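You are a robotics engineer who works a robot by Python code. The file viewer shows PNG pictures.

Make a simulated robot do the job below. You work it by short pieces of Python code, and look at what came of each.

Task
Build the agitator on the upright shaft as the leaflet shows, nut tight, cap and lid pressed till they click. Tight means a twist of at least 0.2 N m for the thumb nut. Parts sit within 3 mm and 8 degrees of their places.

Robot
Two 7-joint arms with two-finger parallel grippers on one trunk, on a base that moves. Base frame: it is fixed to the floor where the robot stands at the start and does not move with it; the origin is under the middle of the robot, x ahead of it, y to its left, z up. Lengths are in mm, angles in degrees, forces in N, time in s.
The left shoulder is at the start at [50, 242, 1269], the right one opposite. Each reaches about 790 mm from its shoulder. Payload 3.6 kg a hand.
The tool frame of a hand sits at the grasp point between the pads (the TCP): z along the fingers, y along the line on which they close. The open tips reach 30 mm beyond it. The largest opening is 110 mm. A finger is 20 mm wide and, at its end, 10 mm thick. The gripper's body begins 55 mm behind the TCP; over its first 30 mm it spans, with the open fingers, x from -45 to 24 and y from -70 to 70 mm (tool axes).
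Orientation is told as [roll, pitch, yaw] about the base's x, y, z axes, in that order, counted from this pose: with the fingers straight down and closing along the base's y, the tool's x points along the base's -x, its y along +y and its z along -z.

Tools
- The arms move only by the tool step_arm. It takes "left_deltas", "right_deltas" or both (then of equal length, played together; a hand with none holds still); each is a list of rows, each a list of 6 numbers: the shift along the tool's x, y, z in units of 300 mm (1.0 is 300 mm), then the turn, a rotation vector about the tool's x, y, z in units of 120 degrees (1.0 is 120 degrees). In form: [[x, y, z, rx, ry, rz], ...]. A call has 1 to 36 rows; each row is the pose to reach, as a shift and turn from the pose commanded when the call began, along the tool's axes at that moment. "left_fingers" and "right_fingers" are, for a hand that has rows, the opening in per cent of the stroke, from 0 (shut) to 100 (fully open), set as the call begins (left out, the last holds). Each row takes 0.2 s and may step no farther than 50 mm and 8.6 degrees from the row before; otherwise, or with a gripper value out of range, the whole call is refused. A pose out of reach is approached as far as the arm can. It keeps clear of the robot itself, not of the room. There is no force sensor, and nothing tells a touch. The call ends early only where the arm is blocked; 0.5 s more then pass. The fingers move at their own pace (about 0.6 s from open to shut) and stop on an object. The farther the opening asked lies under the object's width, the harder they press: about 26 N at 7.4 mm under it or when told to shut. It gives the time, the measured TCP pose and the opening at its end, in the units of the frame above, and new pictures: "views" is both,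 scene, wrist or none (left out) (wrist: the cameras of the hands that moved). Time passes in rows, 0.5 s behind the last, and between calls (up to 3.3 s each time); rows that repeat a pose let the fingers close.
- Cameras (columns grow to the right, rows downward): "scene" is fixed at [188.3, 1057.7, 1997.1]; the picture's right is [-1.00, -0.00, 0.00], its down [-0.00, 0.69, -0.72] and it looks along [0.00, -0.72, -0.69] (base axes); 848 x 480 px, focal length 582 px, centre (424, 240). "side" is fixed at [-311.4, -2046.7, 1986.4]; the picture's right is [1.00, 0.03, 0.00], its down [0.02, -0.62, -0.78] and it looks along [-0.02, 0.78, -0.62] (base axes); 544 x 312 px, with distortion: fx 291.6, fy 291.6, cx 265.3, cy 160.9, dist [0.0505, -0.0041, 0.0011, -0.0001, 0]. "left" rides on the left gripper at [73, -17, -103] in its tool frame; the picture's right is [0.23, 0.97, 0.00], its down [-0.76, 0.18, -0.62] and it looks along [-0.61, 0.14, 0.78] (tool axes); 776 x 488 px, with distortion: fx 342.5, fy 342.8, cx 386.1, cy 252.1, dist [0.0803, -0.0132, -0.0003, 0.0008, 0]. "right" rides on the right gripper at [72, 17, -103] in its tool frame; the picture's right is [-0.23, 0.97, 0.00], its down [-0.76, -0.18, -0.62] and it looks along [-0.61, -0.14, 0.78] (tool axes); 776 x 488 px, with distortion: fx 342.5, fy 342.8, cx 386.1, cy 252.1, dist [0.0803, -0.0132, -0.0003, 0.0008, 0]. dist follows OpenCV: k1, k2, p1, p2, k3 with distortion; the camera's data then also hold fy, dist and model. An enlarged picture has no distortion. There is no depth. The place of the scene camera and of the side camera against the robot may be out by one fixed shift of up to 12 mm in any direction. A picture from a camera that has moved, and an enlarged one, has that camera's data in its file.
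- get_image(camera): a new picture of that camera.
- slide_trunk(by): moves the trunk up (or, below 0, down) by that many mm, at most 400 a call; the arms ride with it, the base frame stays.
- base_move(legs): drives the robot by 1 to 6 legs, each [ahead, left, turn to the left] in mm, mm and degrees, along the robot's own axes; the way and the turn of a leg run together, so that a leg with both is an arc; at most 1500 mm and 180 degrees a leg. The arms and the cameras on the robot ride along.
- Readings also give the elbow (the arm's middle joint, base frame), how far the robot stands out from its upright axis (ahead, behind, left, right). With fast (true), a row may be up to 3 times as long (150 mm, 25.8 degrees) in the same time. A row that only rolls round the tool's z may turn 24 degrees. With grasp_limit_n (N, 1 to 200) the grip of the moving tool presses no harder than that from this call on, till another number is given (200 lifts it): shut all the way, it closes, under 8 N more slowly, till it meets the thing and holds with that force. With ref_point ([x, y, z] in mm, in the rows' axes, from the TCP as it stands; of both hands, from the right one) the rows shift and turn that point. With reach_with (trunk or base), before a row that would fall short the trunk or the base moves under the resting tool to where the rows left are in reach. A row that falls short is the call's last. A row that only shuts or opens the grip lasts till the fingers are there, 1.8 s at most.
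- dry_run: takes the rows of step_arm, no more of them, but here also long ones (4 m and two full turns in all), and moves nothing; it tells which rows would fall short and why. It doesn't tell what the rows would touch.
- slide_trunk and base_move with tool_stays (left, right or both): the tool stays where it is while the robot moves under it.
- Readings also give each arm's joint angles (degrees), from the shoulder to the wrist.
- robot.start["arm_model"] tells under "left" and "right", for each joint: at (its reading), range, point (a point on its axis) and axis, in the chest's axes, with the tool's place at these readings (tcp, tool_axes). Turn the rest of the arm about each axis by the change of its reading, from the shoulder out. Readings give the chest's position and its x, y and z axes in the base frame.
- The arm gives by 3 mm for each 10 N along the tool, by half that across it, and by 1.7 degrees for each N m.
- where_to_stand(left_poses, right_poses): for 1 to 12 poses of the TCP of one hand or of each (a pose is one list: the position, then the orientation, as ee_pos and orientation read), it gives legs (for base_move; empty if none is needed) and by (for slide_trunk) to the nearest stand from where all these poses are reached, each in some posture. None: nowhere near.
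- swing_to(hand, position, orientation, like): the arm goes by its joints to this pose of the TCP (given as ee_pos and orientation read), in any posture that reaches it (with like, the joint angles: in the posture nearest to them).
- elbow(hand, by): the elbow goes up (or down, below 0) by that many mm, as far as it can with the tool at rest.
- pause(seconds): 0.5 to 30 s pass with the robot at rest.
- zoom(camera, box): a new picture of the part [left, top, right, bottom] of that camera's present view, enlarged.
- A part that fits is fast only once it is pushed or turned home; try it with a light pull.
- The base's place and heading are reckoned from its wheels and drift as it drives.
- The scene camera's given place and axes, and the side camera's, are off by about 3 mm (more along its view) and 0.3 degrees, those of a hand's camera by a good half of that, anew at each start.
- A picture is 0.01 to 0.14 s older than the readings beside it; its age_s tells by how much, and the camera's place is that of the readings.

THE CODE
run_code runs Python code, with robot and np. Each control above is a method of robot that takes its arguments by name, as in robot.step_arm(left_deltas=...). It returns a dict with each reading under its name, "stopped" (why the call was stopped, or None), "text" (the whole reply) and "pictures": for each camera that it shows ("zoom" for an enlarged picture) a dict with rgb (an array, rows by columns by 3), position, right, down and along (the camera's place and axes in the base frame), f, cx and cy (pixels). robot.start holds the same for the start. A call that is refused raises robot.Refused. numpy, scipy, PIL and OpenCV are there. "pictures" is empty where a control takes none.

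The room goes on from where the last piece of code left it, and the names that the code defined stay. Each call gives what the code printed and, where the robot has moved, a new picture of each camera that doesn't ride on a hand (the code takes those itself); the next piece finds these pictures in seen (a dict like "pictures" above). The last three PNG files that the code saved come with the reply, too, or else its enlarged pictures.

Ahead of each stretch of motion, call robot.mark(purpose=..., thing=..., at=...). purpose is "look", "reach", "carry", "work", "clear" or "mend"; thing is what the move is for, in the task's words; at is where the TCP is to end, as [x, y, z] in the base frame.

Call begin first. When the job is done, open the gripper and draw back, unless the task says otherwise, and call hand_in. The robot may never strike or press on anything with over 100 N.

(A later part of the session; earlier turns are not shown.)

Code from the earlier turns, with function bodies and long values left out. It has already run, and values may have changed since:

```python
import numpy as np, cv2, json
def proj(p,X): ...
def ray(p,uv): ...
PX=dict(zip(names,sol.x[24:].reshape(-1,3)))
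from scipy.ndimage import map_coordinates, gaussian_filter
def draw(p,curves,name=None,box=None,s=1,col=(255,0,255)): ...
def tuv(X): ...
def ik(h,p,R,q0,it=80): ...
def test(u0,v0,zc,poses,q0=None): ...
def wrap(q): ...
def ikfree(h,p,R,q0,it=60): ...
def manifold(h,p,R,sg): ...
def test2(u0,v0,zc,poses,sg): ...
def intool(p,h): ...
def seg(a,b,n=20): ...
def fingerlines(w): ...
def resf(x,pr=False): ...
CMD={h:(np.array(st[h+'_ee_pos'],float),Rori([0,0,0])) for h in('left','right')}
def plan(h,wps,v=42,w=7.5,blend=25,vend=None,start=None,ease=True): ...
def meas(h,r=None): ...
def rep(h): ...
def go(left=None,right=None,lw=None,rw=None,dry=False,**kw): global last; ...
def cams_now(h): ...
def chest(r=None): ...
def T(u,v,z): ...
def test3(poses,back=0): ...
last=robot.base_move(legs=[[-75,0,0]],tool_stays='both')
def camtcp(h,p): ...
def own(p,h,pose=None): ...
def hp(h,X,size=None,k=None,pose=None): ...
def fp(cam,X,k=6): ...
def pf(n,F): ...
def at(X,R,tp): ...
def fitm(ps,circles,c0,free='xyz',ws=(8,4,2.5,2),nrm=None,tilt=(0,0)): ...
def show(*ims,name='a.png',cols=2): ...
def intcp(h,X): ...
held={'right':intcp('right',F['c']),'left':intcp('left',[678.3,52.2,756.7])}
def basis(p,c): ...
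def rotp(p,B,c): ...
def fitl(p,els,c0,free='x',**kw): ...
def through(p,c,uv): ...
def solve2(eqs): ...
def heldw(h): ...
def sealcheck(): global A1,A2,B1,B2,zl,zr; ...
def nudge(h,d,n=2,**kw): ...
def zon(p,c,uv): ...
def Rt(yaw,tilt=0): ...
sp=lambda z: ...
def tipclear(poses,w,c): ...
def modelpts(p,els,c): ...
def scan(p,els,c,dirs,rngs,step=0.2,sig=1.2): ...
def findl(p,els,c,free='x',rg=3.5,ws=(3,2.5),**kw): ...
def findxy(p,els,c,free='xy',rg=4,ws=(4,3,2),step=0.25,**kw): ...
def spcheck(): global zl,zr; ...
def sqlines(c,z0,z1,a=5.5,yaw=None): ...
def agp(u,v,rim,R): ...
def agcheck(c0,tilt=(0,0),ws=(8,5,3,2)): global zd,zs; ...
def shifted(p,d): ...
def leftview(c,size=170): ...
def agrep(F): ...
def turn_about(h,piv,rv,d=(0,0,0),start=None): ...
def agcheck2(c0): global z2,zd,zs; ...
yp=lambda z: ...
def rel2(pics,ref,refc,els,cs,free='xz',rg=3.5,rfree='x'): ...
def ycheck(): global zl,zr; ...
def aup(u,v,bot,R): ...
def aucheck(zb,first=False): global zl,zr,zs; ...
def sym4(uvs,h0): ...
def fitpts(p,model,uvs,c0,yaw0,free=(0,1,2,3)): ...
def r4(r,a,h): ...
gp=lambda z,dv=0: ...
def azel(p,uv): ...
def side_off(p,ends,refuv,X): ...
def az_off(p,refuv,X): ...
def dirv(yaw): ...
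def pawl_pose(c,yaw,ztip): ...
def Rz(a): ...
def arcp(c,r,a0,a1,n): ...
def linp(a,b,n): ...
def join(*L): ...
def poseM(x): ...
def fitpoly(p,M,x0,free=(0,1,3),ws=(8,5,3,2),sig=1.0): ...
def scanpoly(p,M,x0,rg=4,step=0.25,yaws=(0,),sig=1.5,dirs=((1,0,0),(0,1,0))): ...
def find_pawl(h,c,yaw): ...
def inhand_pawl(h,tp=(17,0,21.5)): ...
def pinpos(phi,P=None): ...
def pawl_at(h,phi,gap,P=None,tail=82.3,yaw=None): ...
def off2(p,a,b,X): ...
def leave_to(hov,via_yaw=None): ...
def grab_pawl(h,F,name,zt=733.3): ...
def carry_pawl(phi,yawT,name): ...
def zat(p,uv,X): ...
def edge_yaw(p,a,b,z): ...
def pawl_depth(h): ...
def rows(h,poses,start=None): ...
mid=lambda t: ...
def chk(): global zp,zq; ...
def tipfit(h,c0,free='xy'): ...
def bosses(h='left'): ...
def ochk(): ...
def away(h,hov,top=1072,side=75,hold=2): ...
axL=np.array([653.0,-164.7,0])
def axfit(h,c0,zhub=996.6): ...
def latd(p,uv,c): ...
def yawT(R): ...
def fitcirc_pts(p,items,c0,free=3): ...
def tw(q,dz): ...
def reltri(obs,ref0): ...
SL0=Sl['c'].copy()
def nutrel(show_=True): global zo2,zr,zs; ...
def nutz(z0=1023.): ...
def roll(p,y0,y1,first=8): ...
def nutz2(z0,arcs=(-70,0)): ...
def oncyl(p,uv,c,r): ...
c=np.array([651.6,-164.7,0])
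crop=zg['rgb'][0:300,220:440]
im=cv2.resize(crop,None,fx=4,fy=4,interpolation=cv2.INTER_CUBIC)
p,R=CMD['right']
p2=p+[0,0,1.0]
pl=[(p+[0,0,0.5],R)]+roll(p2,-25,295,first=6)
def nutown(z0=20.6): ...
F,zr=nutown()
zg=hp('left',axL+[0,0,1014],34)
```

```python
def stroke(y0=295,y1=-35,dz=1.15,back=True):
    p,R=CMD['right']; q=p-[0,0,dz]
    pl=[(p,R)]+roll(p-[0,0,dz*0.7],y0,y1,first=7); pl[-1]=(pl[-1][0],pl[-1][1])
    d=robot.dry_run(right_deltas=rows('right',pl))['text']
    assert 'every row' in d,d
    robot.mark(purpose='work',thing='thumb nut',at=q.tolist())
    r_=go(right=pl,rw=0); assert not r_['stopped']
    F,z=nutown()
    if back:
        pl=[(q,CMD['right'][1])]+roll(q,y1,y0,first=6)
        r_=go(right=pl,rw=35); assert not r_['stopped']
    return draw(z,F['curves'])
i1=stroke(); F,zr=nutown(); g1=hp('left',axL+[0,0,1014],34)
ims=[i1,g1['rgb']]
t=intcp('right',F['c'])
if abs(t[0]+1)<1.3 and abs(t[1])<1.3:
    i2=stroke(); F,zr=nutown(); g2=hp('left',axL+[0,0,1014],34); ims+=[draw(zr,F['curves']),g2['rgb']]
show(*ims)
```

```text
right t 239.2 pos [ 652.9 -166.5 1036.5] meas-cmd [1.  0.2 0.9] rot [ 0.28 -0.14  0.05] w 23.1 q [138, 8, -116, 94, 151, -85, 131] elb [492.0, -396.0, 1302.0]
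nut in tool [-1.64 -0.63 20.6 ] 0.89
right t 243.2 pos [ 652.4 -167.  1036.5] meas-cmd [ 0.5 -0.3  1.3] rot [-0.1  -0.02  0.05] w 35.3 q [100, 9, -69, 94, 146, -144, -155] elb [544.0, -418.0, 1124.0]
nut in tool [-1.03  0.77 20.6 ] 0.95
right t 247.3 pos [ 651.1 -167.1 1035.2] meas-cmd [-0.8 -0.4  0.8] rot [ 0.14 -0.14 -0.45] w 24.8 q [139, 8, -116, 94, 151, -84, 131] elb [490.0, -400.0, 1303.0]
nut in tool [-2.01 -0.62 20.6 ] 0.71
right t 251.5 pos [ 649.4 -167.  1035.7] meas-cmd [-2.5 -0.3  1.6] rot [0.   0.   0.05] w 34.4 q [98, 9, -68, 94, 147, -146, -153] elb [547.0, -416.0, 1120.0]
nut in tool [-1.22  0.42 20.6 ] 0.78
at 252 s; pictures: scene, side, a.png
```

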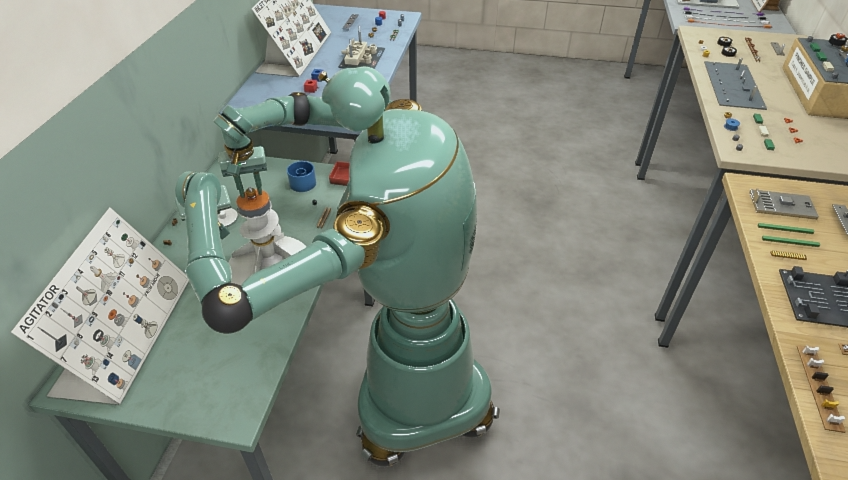

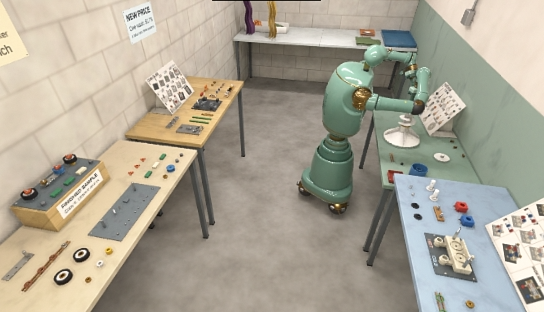

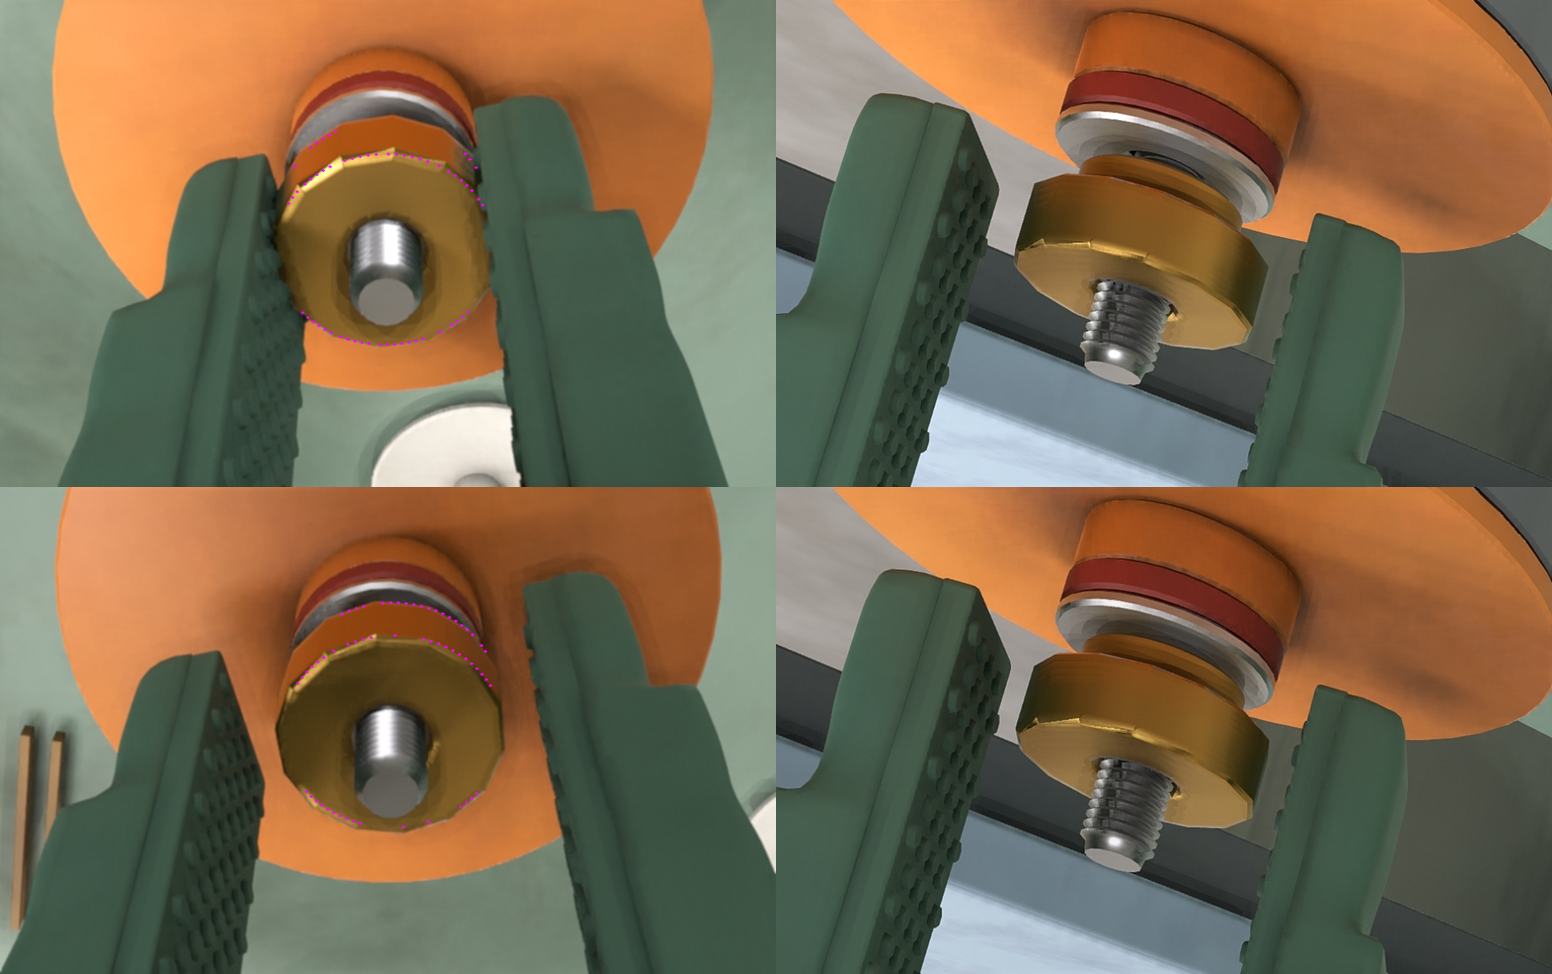

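```python
def gapL(guess):
    z=hp('left',axL+[0,0,1008],26)
    W=findl(z,[dict(r=11.95,dz=-5.6,arcs=[(-60,60)]),dict(r=11.95,dz=-13.4,arcs=[(-70,70)]),dict(r=11.95,side=(-12,-6))],np.array([651.9,-164.7,1005.2]),'xz',rg=1.5)
    a=findl(z,[dict(r=12.7,dz=4.7,arcs=[(-50,50)])],np.r_[W['c'][:2]+[0.4,0],W['c'][2]+guess],'z',rg=0.8)
    print('gap',round(a['c'][2]-W['c'][2],2),a['med'],a['n'],'steel',W['c'],W['med']); return draw(z,a['curves']+W['curves'])
g0=gapL(1.8)
i1=stroke(); F,zr=nutown(); g1=gapL(0.65)
show(g0,g1,i1,draw(zr,F['curves']))
```

```text
gap 2.14 0.35 43 steel [ 651.93 -164.7  1004.88] 0.32
right t 255.6 pos [ 652.1 -166.  1034.4] meas-cmd [0.2 0.7 1.1] rot [ 0.21 -0.36 -0.25] w 24.7 q [138, 8, -116, 94, 150, -84, 131] elb [497.0, -401.0, 1300.0]
nut in tool [-1.06 -0.21 20.6 ] 0.79
right t 259.7 pos [ 650.9 -165.5 1032.8] meas-cmd [-1.   1.2 -0.1] rot [ 0.24 -0.14  0.35] w 35.4 q [98, 9, -67, 94, 146, -147, -152] elb [543.0, -417.0, 1119.0]
nut in tool [-1.42  0.29 20.6 ] 0.8
gap 0.96 0.4 45 steel [ 651.99 -164.7  1004.87] 0.46
at 260 s; pictures: scene, side, a.png
```

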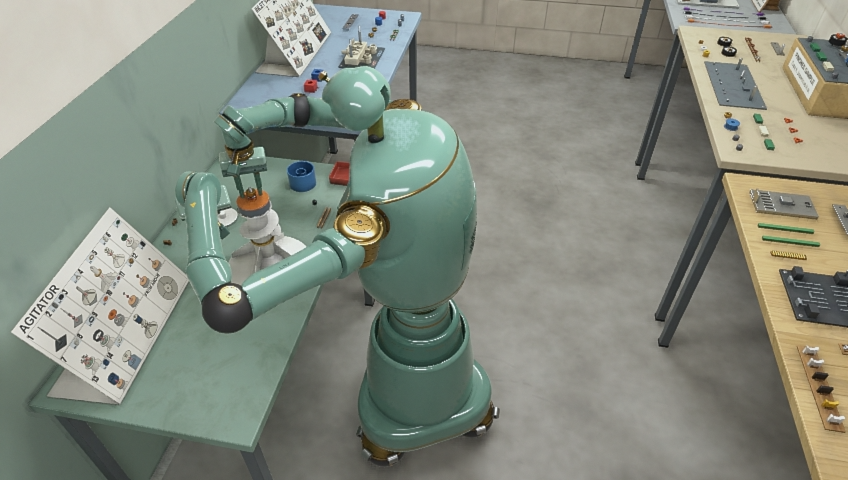

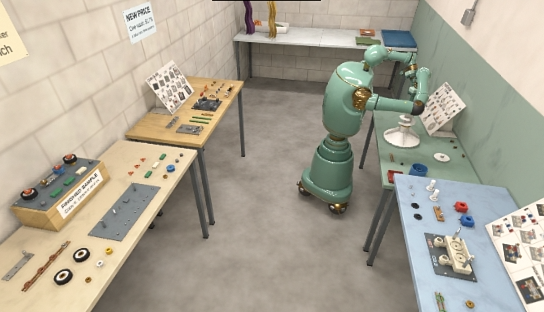

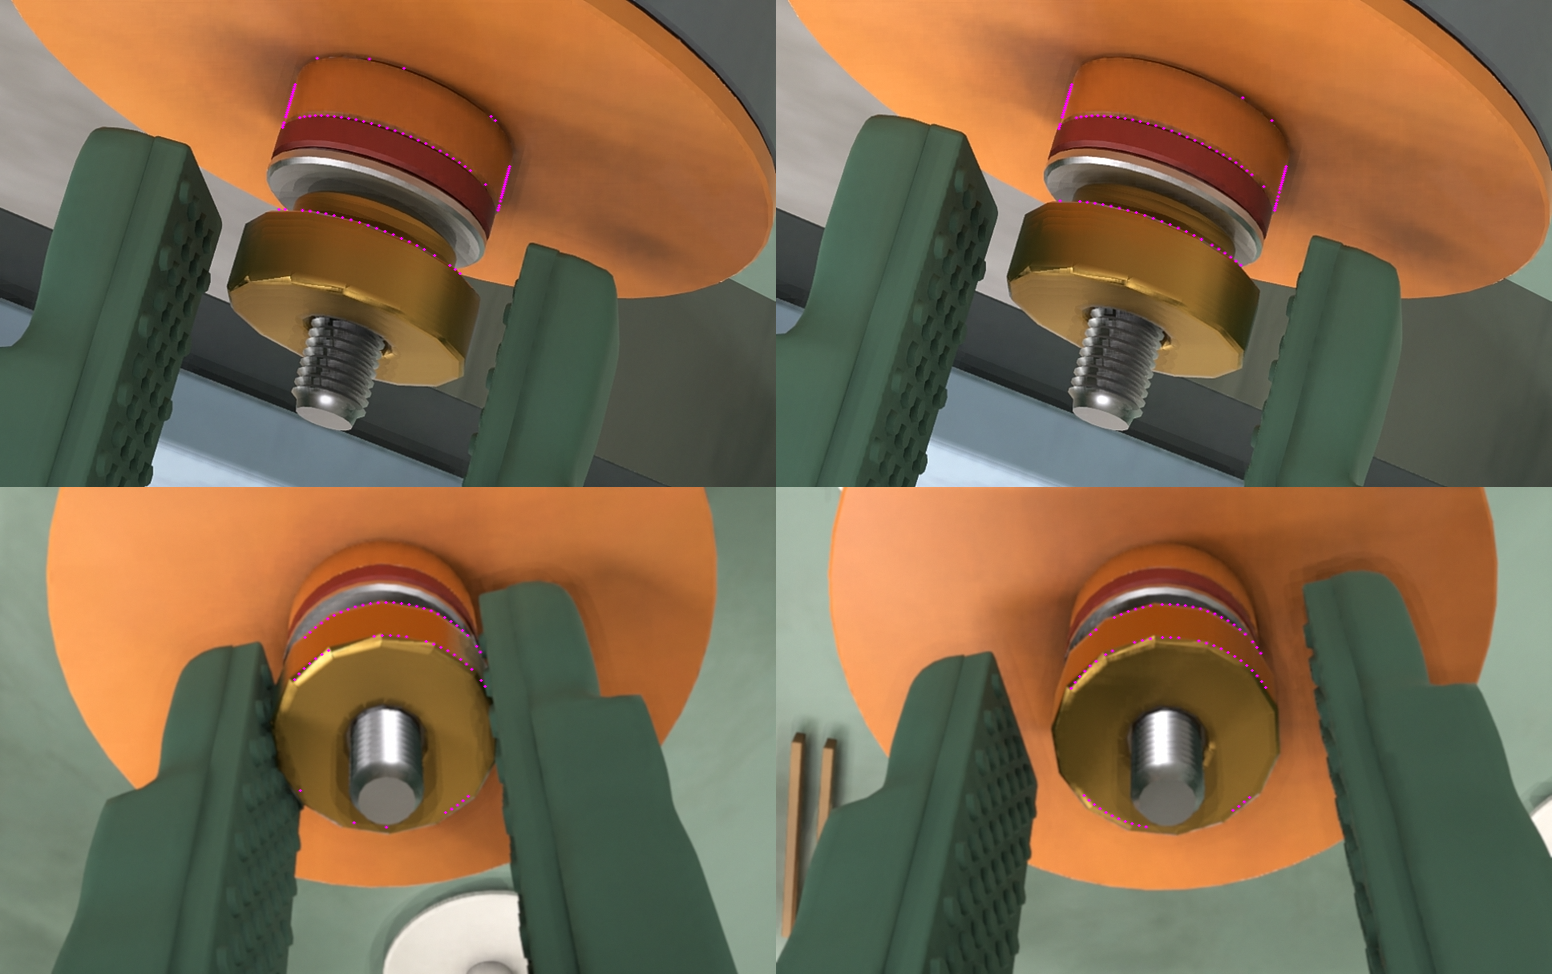

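```python
def phase(F,z):
    """angle of the 14-gon's corners in the tool frame, from the radius of its outline"""
    p,R=CMD['right']; c=F['c']; best=[]
    g=cv2.GaussianBlur(z['rgb'].astype(np.float32),(0,0),1.0)
    az=np.degrees(np.arctan2(*(z['position']-c)[[1,0]]))
    for ph in np.arange(0,360/14,0.5):
        s=0
        for dz,rng_ in ((-8.95,(-60,60)),(-0.6,(130,230))):
            an=np.arange(*rng_,1.5)+az; a0=np.degrees(np.arctan2(R[1,0],R[0,0]))+ph
            rel=(an-a0)%(360/14)-180/14; rr=np.cos(np.radians(180/14))/np.cos(np.radians(rel)); u=np.c_[np.cos(np.radians(an)),np.sin(np.radians(an)),0*an]
            sc=[]
            for r0 in np.arange(12.6,13.5,0.08):
                v=[]
                for e in (-0.15,0.15):
                    q=proj(z,c+u*(rr*r0+e)[:,None]+[0,0,dz]); v.append(np.stack([map_coordinates(g[...,k],[q[:,1],q[:,0]],order=1) for k in range(3)],1))
                sc.append(np.linalg.norm(v[0]-v[1],axis=1).mean())
            s+=max(sc)
        best.append((s,ph))
    b=max(best); return b[1],round(b[0]/min(best)[0],2)
print('open',phase(F,zr))
p,R=CMD['right']; q=p-[0,0,0.5]
robot.mark(purpose='work',thing='thumb nut',at=q.tolist())
go(right=[(p,R)]+roll(q,295,105,first=7),rw=0)
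F,zr=nutown(); print('phase',phase(F,zr)); g1=gapL(0.3); PH=[hp('right',F['c'],32)['rgb']]
show(g1,PH[0])
```

```text
open (np.float64(18.0), np.float32(1.13))
right t 262.6 pos [ 650.5 -165.  1032.9] meas-cmd [-1.4  1.7  0.5] rot [ 0.11 -0.19 -0.15] w 23.6 q [130, 10, -107, 94, 146, -93, -1] elb [511.0, -412.0, 1269.0]
nut in tool [-1.58 -0.29 20.6 ] 0.79
phase (np.float64(21.5), np.float32(1.15))
gap 0.69 0.26 45 steel [ 651.95 -164.7  1004.82] 0.45
at 263 s; pictures: scene, side, a.png
```

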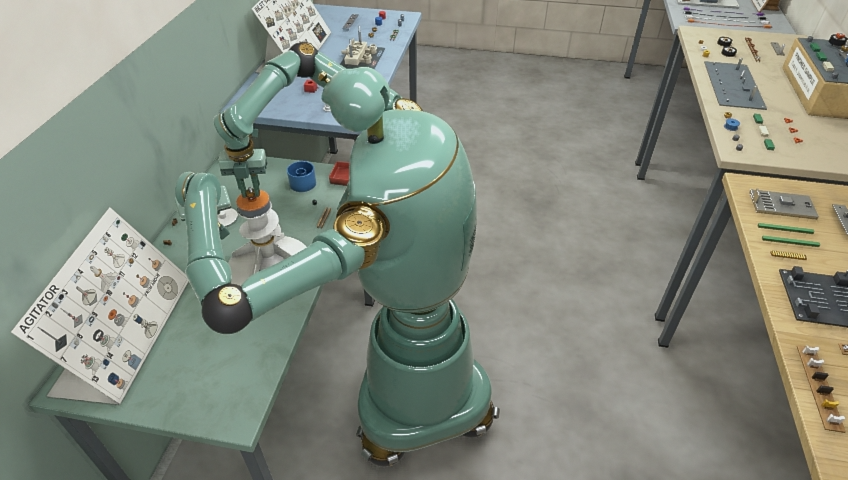

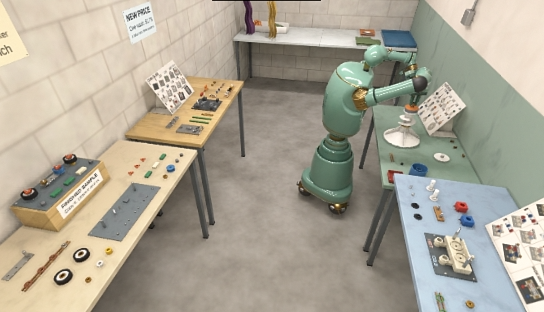

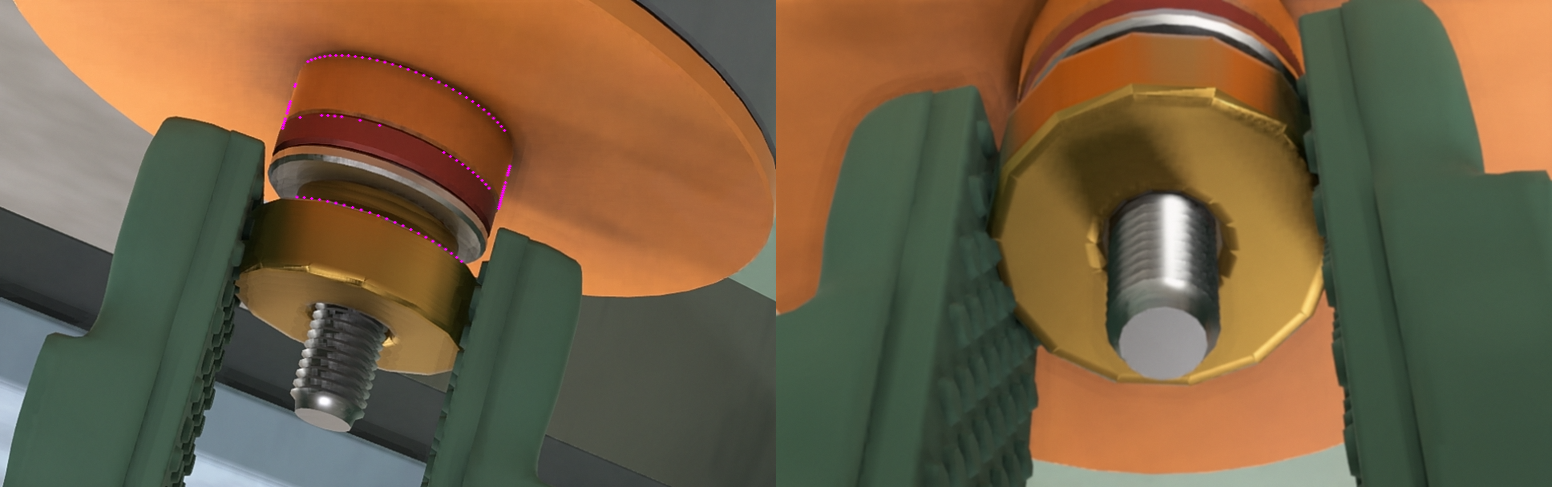

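```python
LA=hp('left',axL+[0,0,1012],26)['rgb']
p,R=CMD['right']
go(right=[(p,Rt(y)) for y in (99,88,76,66.5)])
F,zr=nutown(); print('phase',phase(F,zr)); g1=gapL(0.6); PH.append(hp('right',F['c'],32)['rgb']); LB=hp('left',axL+[0,0,1012],26)['rgb']
show(LA,LB,PH[0],PH[1])
```

```text
right t 263.8 pos [ 650.8 -165.2 1032.8] meas-cmd [-1.1  1.5  0.4] rot [ 0.25 -0.17 -0.15] w 23.6 q [138, 7, -116, 94, 151, -84, 29] elb [493.0, -398.0, 1303.0]
nut in tool [-1.6  -0.83 20.6 ] 0.92
phase (np.float64(23.5), np.float32(1.08))
gap 1.35 0.32 28 steel [ 652.07 -164.69 1003.79] 0.46
at 264 s; pictures: scene, side, a.png
```

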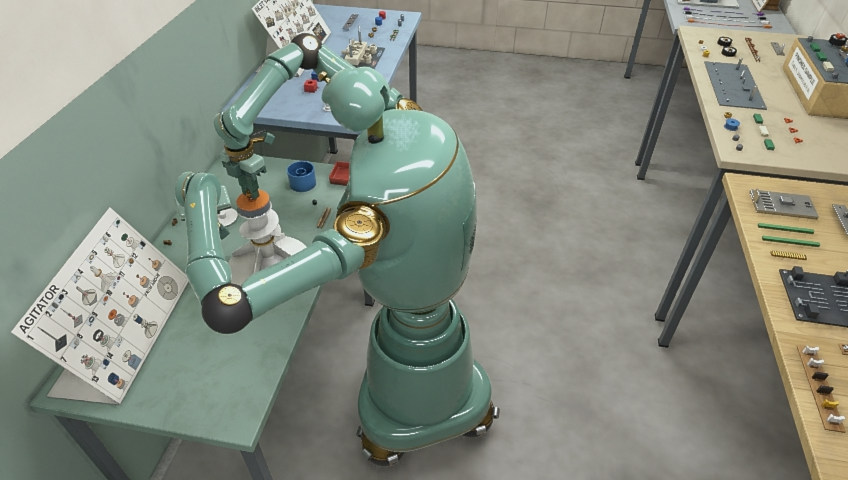

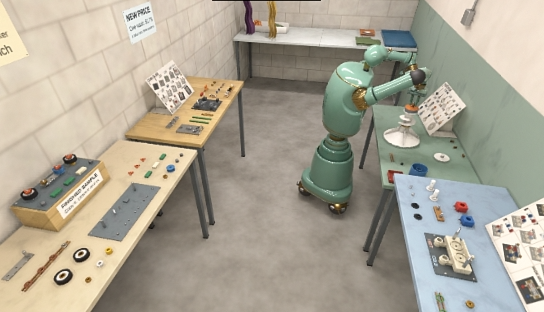

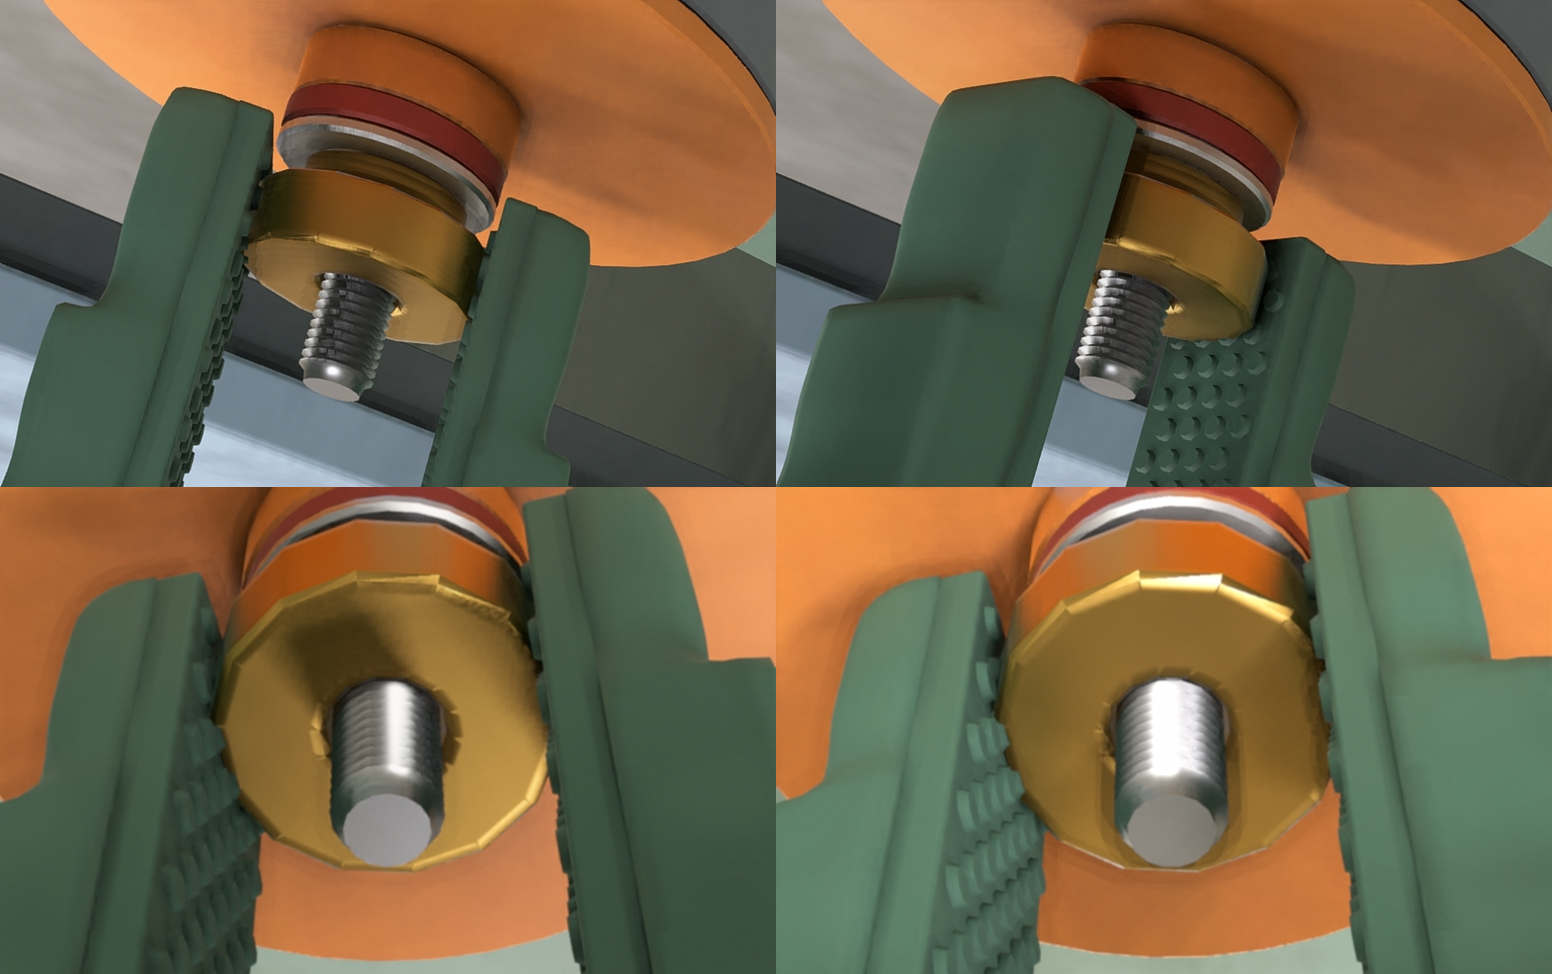

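```python
p,R=CMD['right']; q=p-[0,0,0.3]
go(right=[(q,Rt(y)) for y in (59,42,25,8,-9,-23.5)])
F,zr=nutown(); print('phase',phase(F,zr)); PH.append(hp('right',F['c'],32)['rgb']); LC=hp('left',axL+[0,0,1012],26)['rgb']
show(LB,LC,PH[1],PH[2])
```

```text
right t 265.4 pos [ 650.2 -167.1 1032.3] meas-cmd [-1.7 -0.4  0.2] rot [0.   0.   0.15] w 23.6 q [138, 7, -116, 94, 151, -84, 119] elb [493.0, -398.0, 1303.0]
nut in tool [-1.68 -0.18 20.6 ] 0.8
phase (np.float64(24.0), np.float32(1.23))
at 265 s; pictures: scene, side, a.png
```

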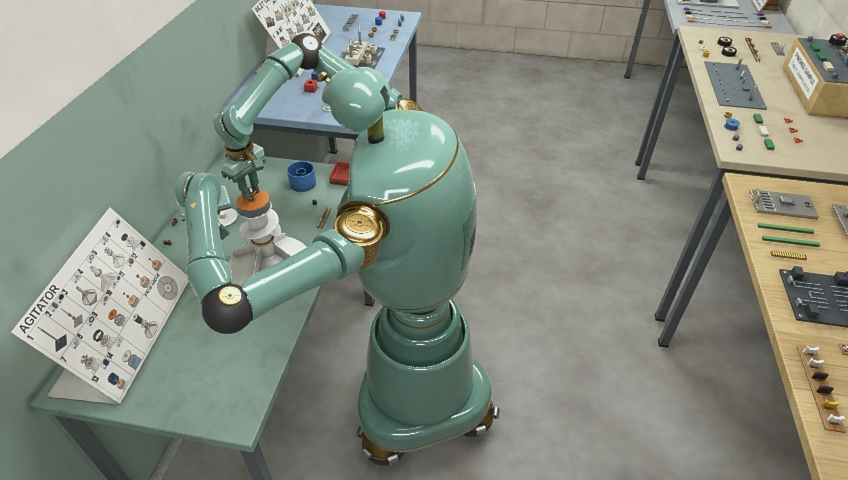

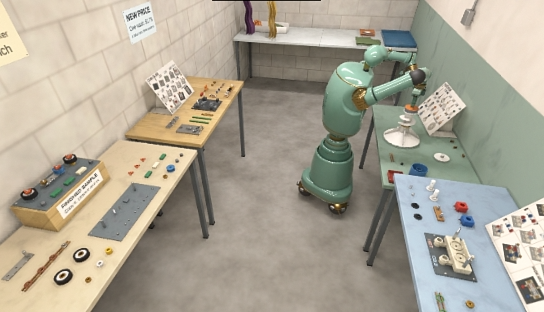

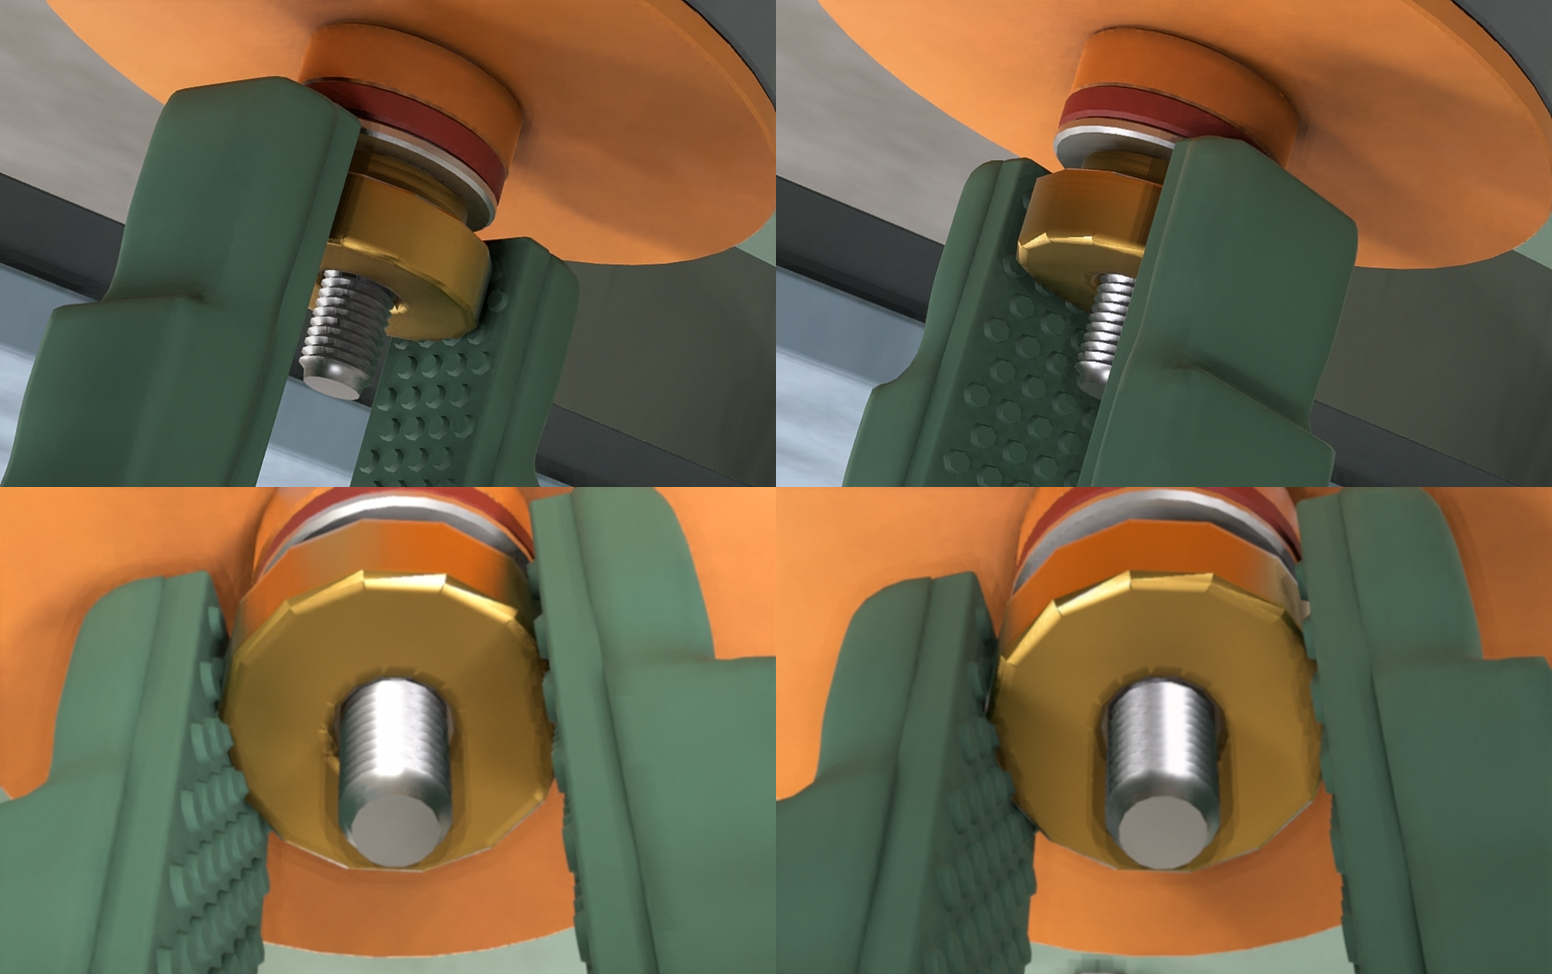

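```python
p,R=CMD['right']
pl=[(p,Rt(y)) for y in (-30,-42,-54,-62)]
d=robot.dry_run(right_deltas=rows('right',pl))['text']; print(d)
if 'every row' in d:
    go(right=pl)
    F,zr=nutown(); print('phase',phase(F,zr)); PH.append(hp('right',F['c'],32)['rgb']); LD=hp('left',axL+[0,0,1012],26)['rgb']; g1=gapL(0.2)
    show(g1,LD,PH[2],PH[3])
```

```text
every row is in reach
right t 267.1 pos [ 651.4 -166.6 1033.1] meas-cmd [-0.5  0.1  1. ] rot [ 0.06 -0.19 -0.05] w 24.6 q [143, 5, -122, 94, 155, -78, 151] elb [483.0, -384.0, 1325.0]
nut in tool [-1.09 -0.32 20.6 ] 0.76
phase (np.float64(5.5), np.float32(1.16))
gap 0.86 0.47 49 steel [ 651.82 -164.7  1004.05] 0.56
at 267 s; pictures: scene, side, a.png
```

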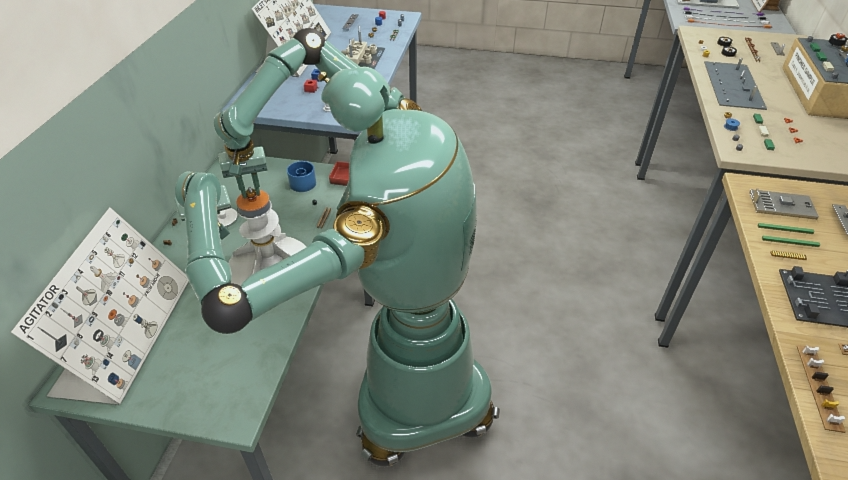

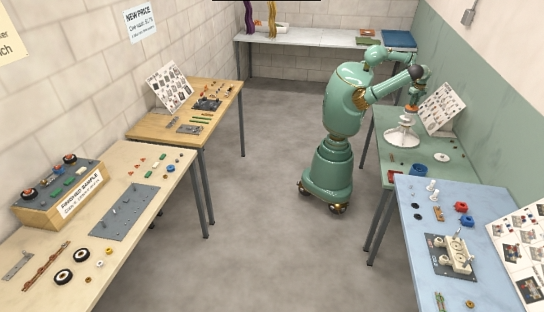

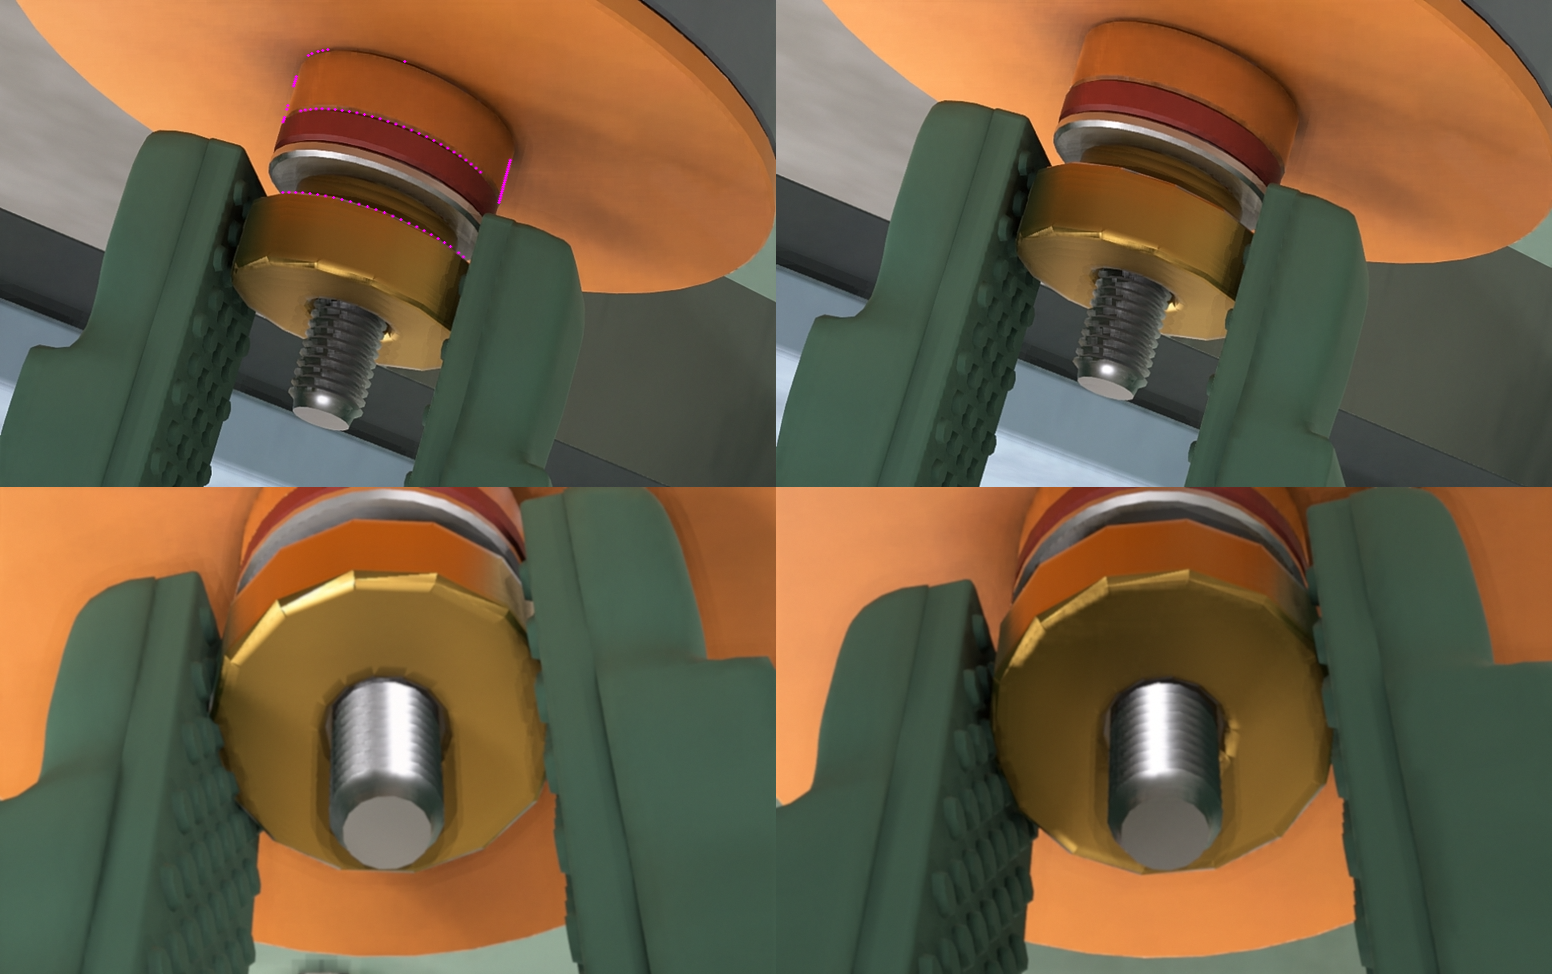

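```python
p,R=CMD['right']
pl=[(p,Rt(y)) for y in (-66,-70,-73)]
d=robot.dry_run(right_deltas=rows('right',pl))['text']; print(d)
if 'every row' in d:
    go(right=pl)
    F,zr=nutown(); print('phase',phase(F,zr)); PH.append(hp('right',F['c'],32)['rgb']); LE=hp('left',axL+[0,0,1012],26)['rgb']
    show(LD,LE,PH[3],PH[4])
```

```text
every row is in reach
right t 268.1 pos [ 651.2 -166.7 1033.3] meas-cmd [-0.7  0.   1.2] rot [ 0.23 -0.27  0.65] w 23.4 q [145, 4, -124, 94, 158, -76, 159] elb [478.0, -377.0, 1324.0]
nut in tool [-1.11 -0.06 20.6 ] 0.87
phase (np.float64(14.5), np.float32(1.15))
at 270 s; pictures: scene, side, a.png
```

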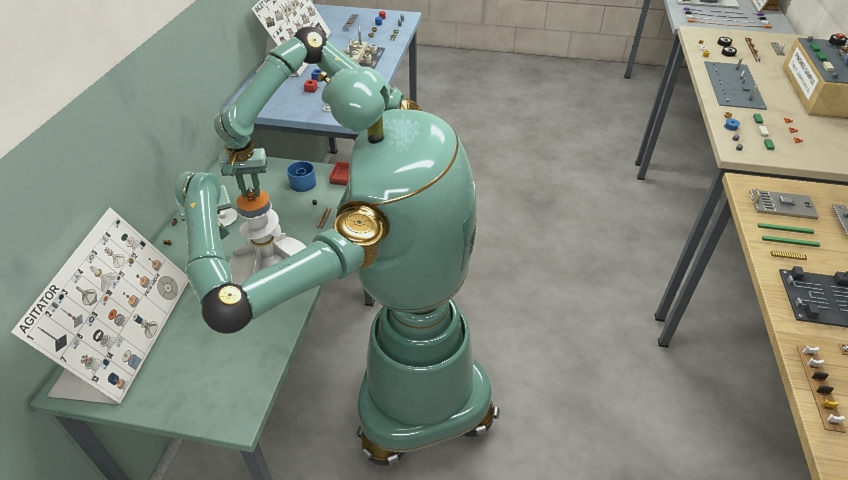

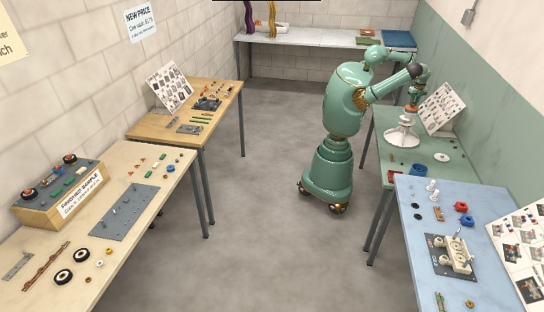

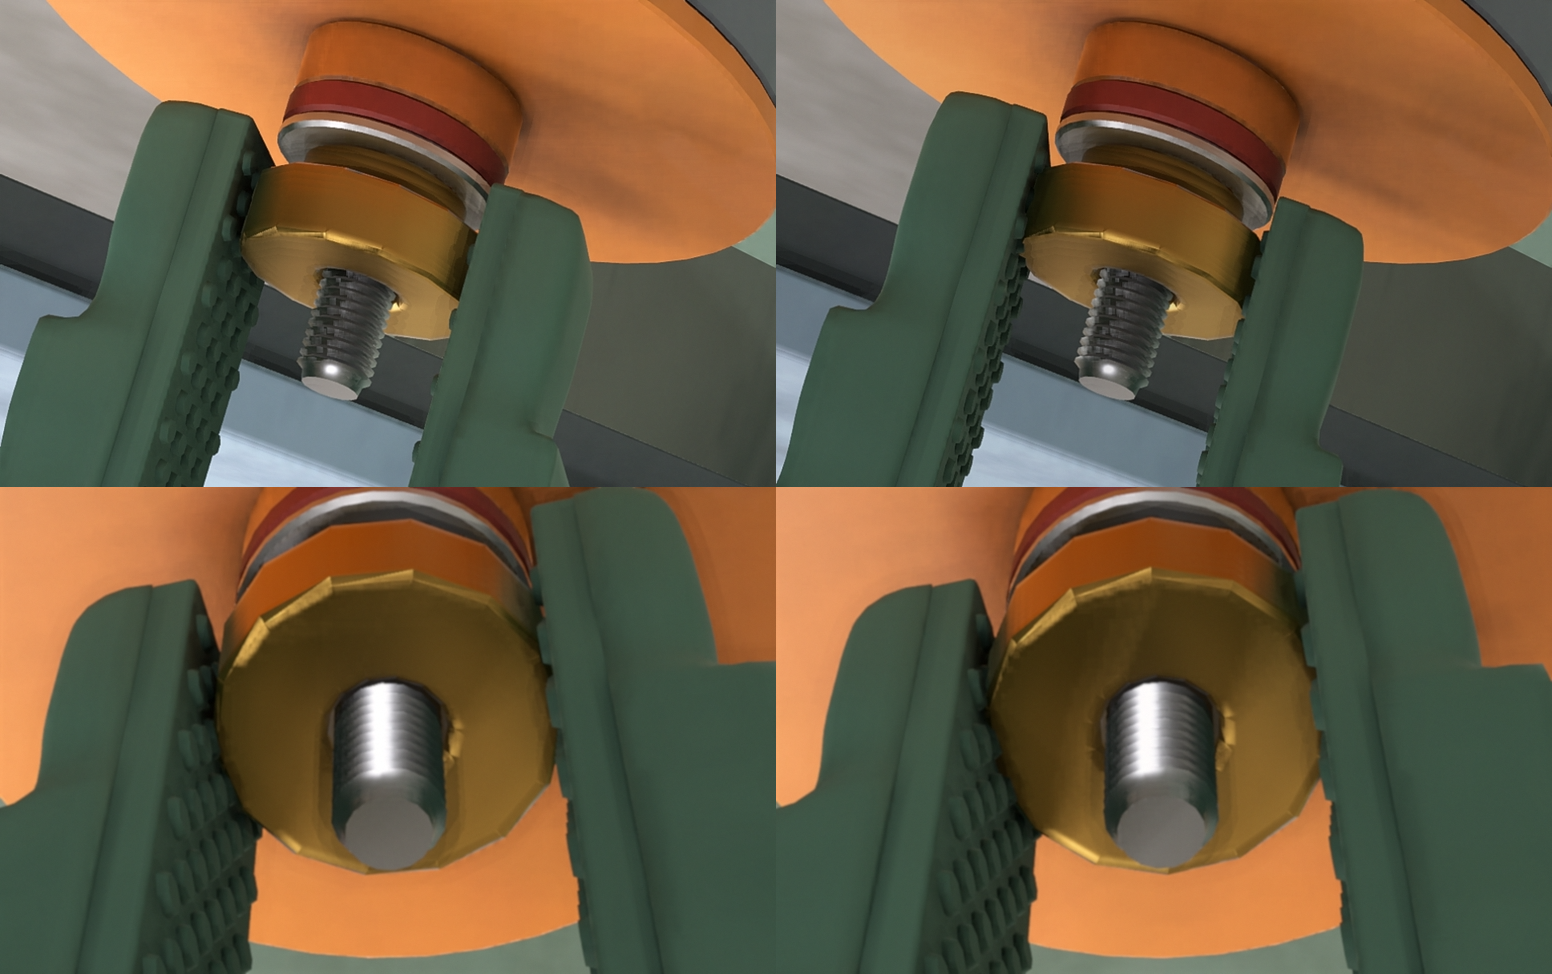

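```python
cap=PX['cap']+[-3,-3.5,0]; a,Ra=CMD['right']
hovR=(np.r_[cap[:2],731+33+10],Rt(103))
plR=[(a,Ra),(a,Rt(-70))]+plan('right',[(a*[1,1,0]+[0,0,1072],Rt(-40)),(T(-4,-70,1072),Rt(-15)),(T(-26,-250,920),Rt(60)),(hovR[0]+[0,0,45],Rt(98)),hovR],blend=12,vend=6,w=8.3,start=(a,Rt(-70)))
d=robot.dry_run(right_deltas=rows('right',plR+[(hovR[0]-[0,0,22],hovR[1])]))['text']; print(d,len(plR)); print([(tuv(p).round().tolist(),round(yawT(R))) for p,R in plR])
if 'every row' in d:
    robot.mark(purpose='reach',thing='black cap',at=hovR[0].tolist()); go(right=plR,rw=35); held.pop('right')
    zr=hp('right',cap-[0,0,4],30); zo=hp('left',axL+[0,0,1012],45); zs=fp('scene',PX['cap'],6)
    show(zr['rgb'],zo['rgb'],cv2.resize(zs['rgb'][180:300,330:520],None,fx=4,fy=4,interpolation=cv2.INTER_CUBIC),hp('right',cap,160)['rgb'])
```

```text
every row is in reach 27
[([-1.0, -6.0, 1032.0], 287), ([-1.0, -6.0, 1032.0], 290), ([-1.0, -6.0, 1037.0], 293), ([-1.0, -6.0, 1045.0], 300), ([-1.0, -6.0, 1056.0], 308), ([-1.0, -6.0, 1067.0], 316), ([-2.0, -18.0, 1072.0], 325), ([-3.0, -39.0, 1072.0], 333), ([-4.0, -60.0, 1072.0], 341), ([-5.0, -80.0, 1063.0], 349), ([-8.0, -100.0, 1047.0], 357), ([-10.0, -120.0, 1030.0], 6), ([-12.0, -139.0, 1013.0], 14), ([-15.0, -159.0, 997.0], 22), ([-17.0, -179.0, 980.0], 30), ([-20.0, -199.0, 963.0], 39), ([-22.0, -218.0, 947.0], 47), ([-25.0, -238.0, 930.0], 55), ([-27.0, -256.0, 911.0], 63), ([-30.0, -272.0, 890.0], 71), ([-32.0, -287.0, 868.0], 80), ([-35.0, -302.0, 846.0], 88), ([-37.0, -317.0, 825.0], 96), ([-38.0, -321.0, 805.0], 100), ([-38.0, -321.0, 789.0], 101), ([-38.0, -321.0, 780.0], 102), ([-38.0, -321.0, 774.0], 103)]
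right t 279.9 pos [ 555.8 -469.4  775.4] meas-cmd [-2.4  0.5  1.4] rot [-0.    0.1   0.05] w 35.2 q [82, 65, -97, 114, 96, -84, -26] elb [338.0, -628.0, 1070.0]
at 280 s; pictures: scene, side, a.png
```

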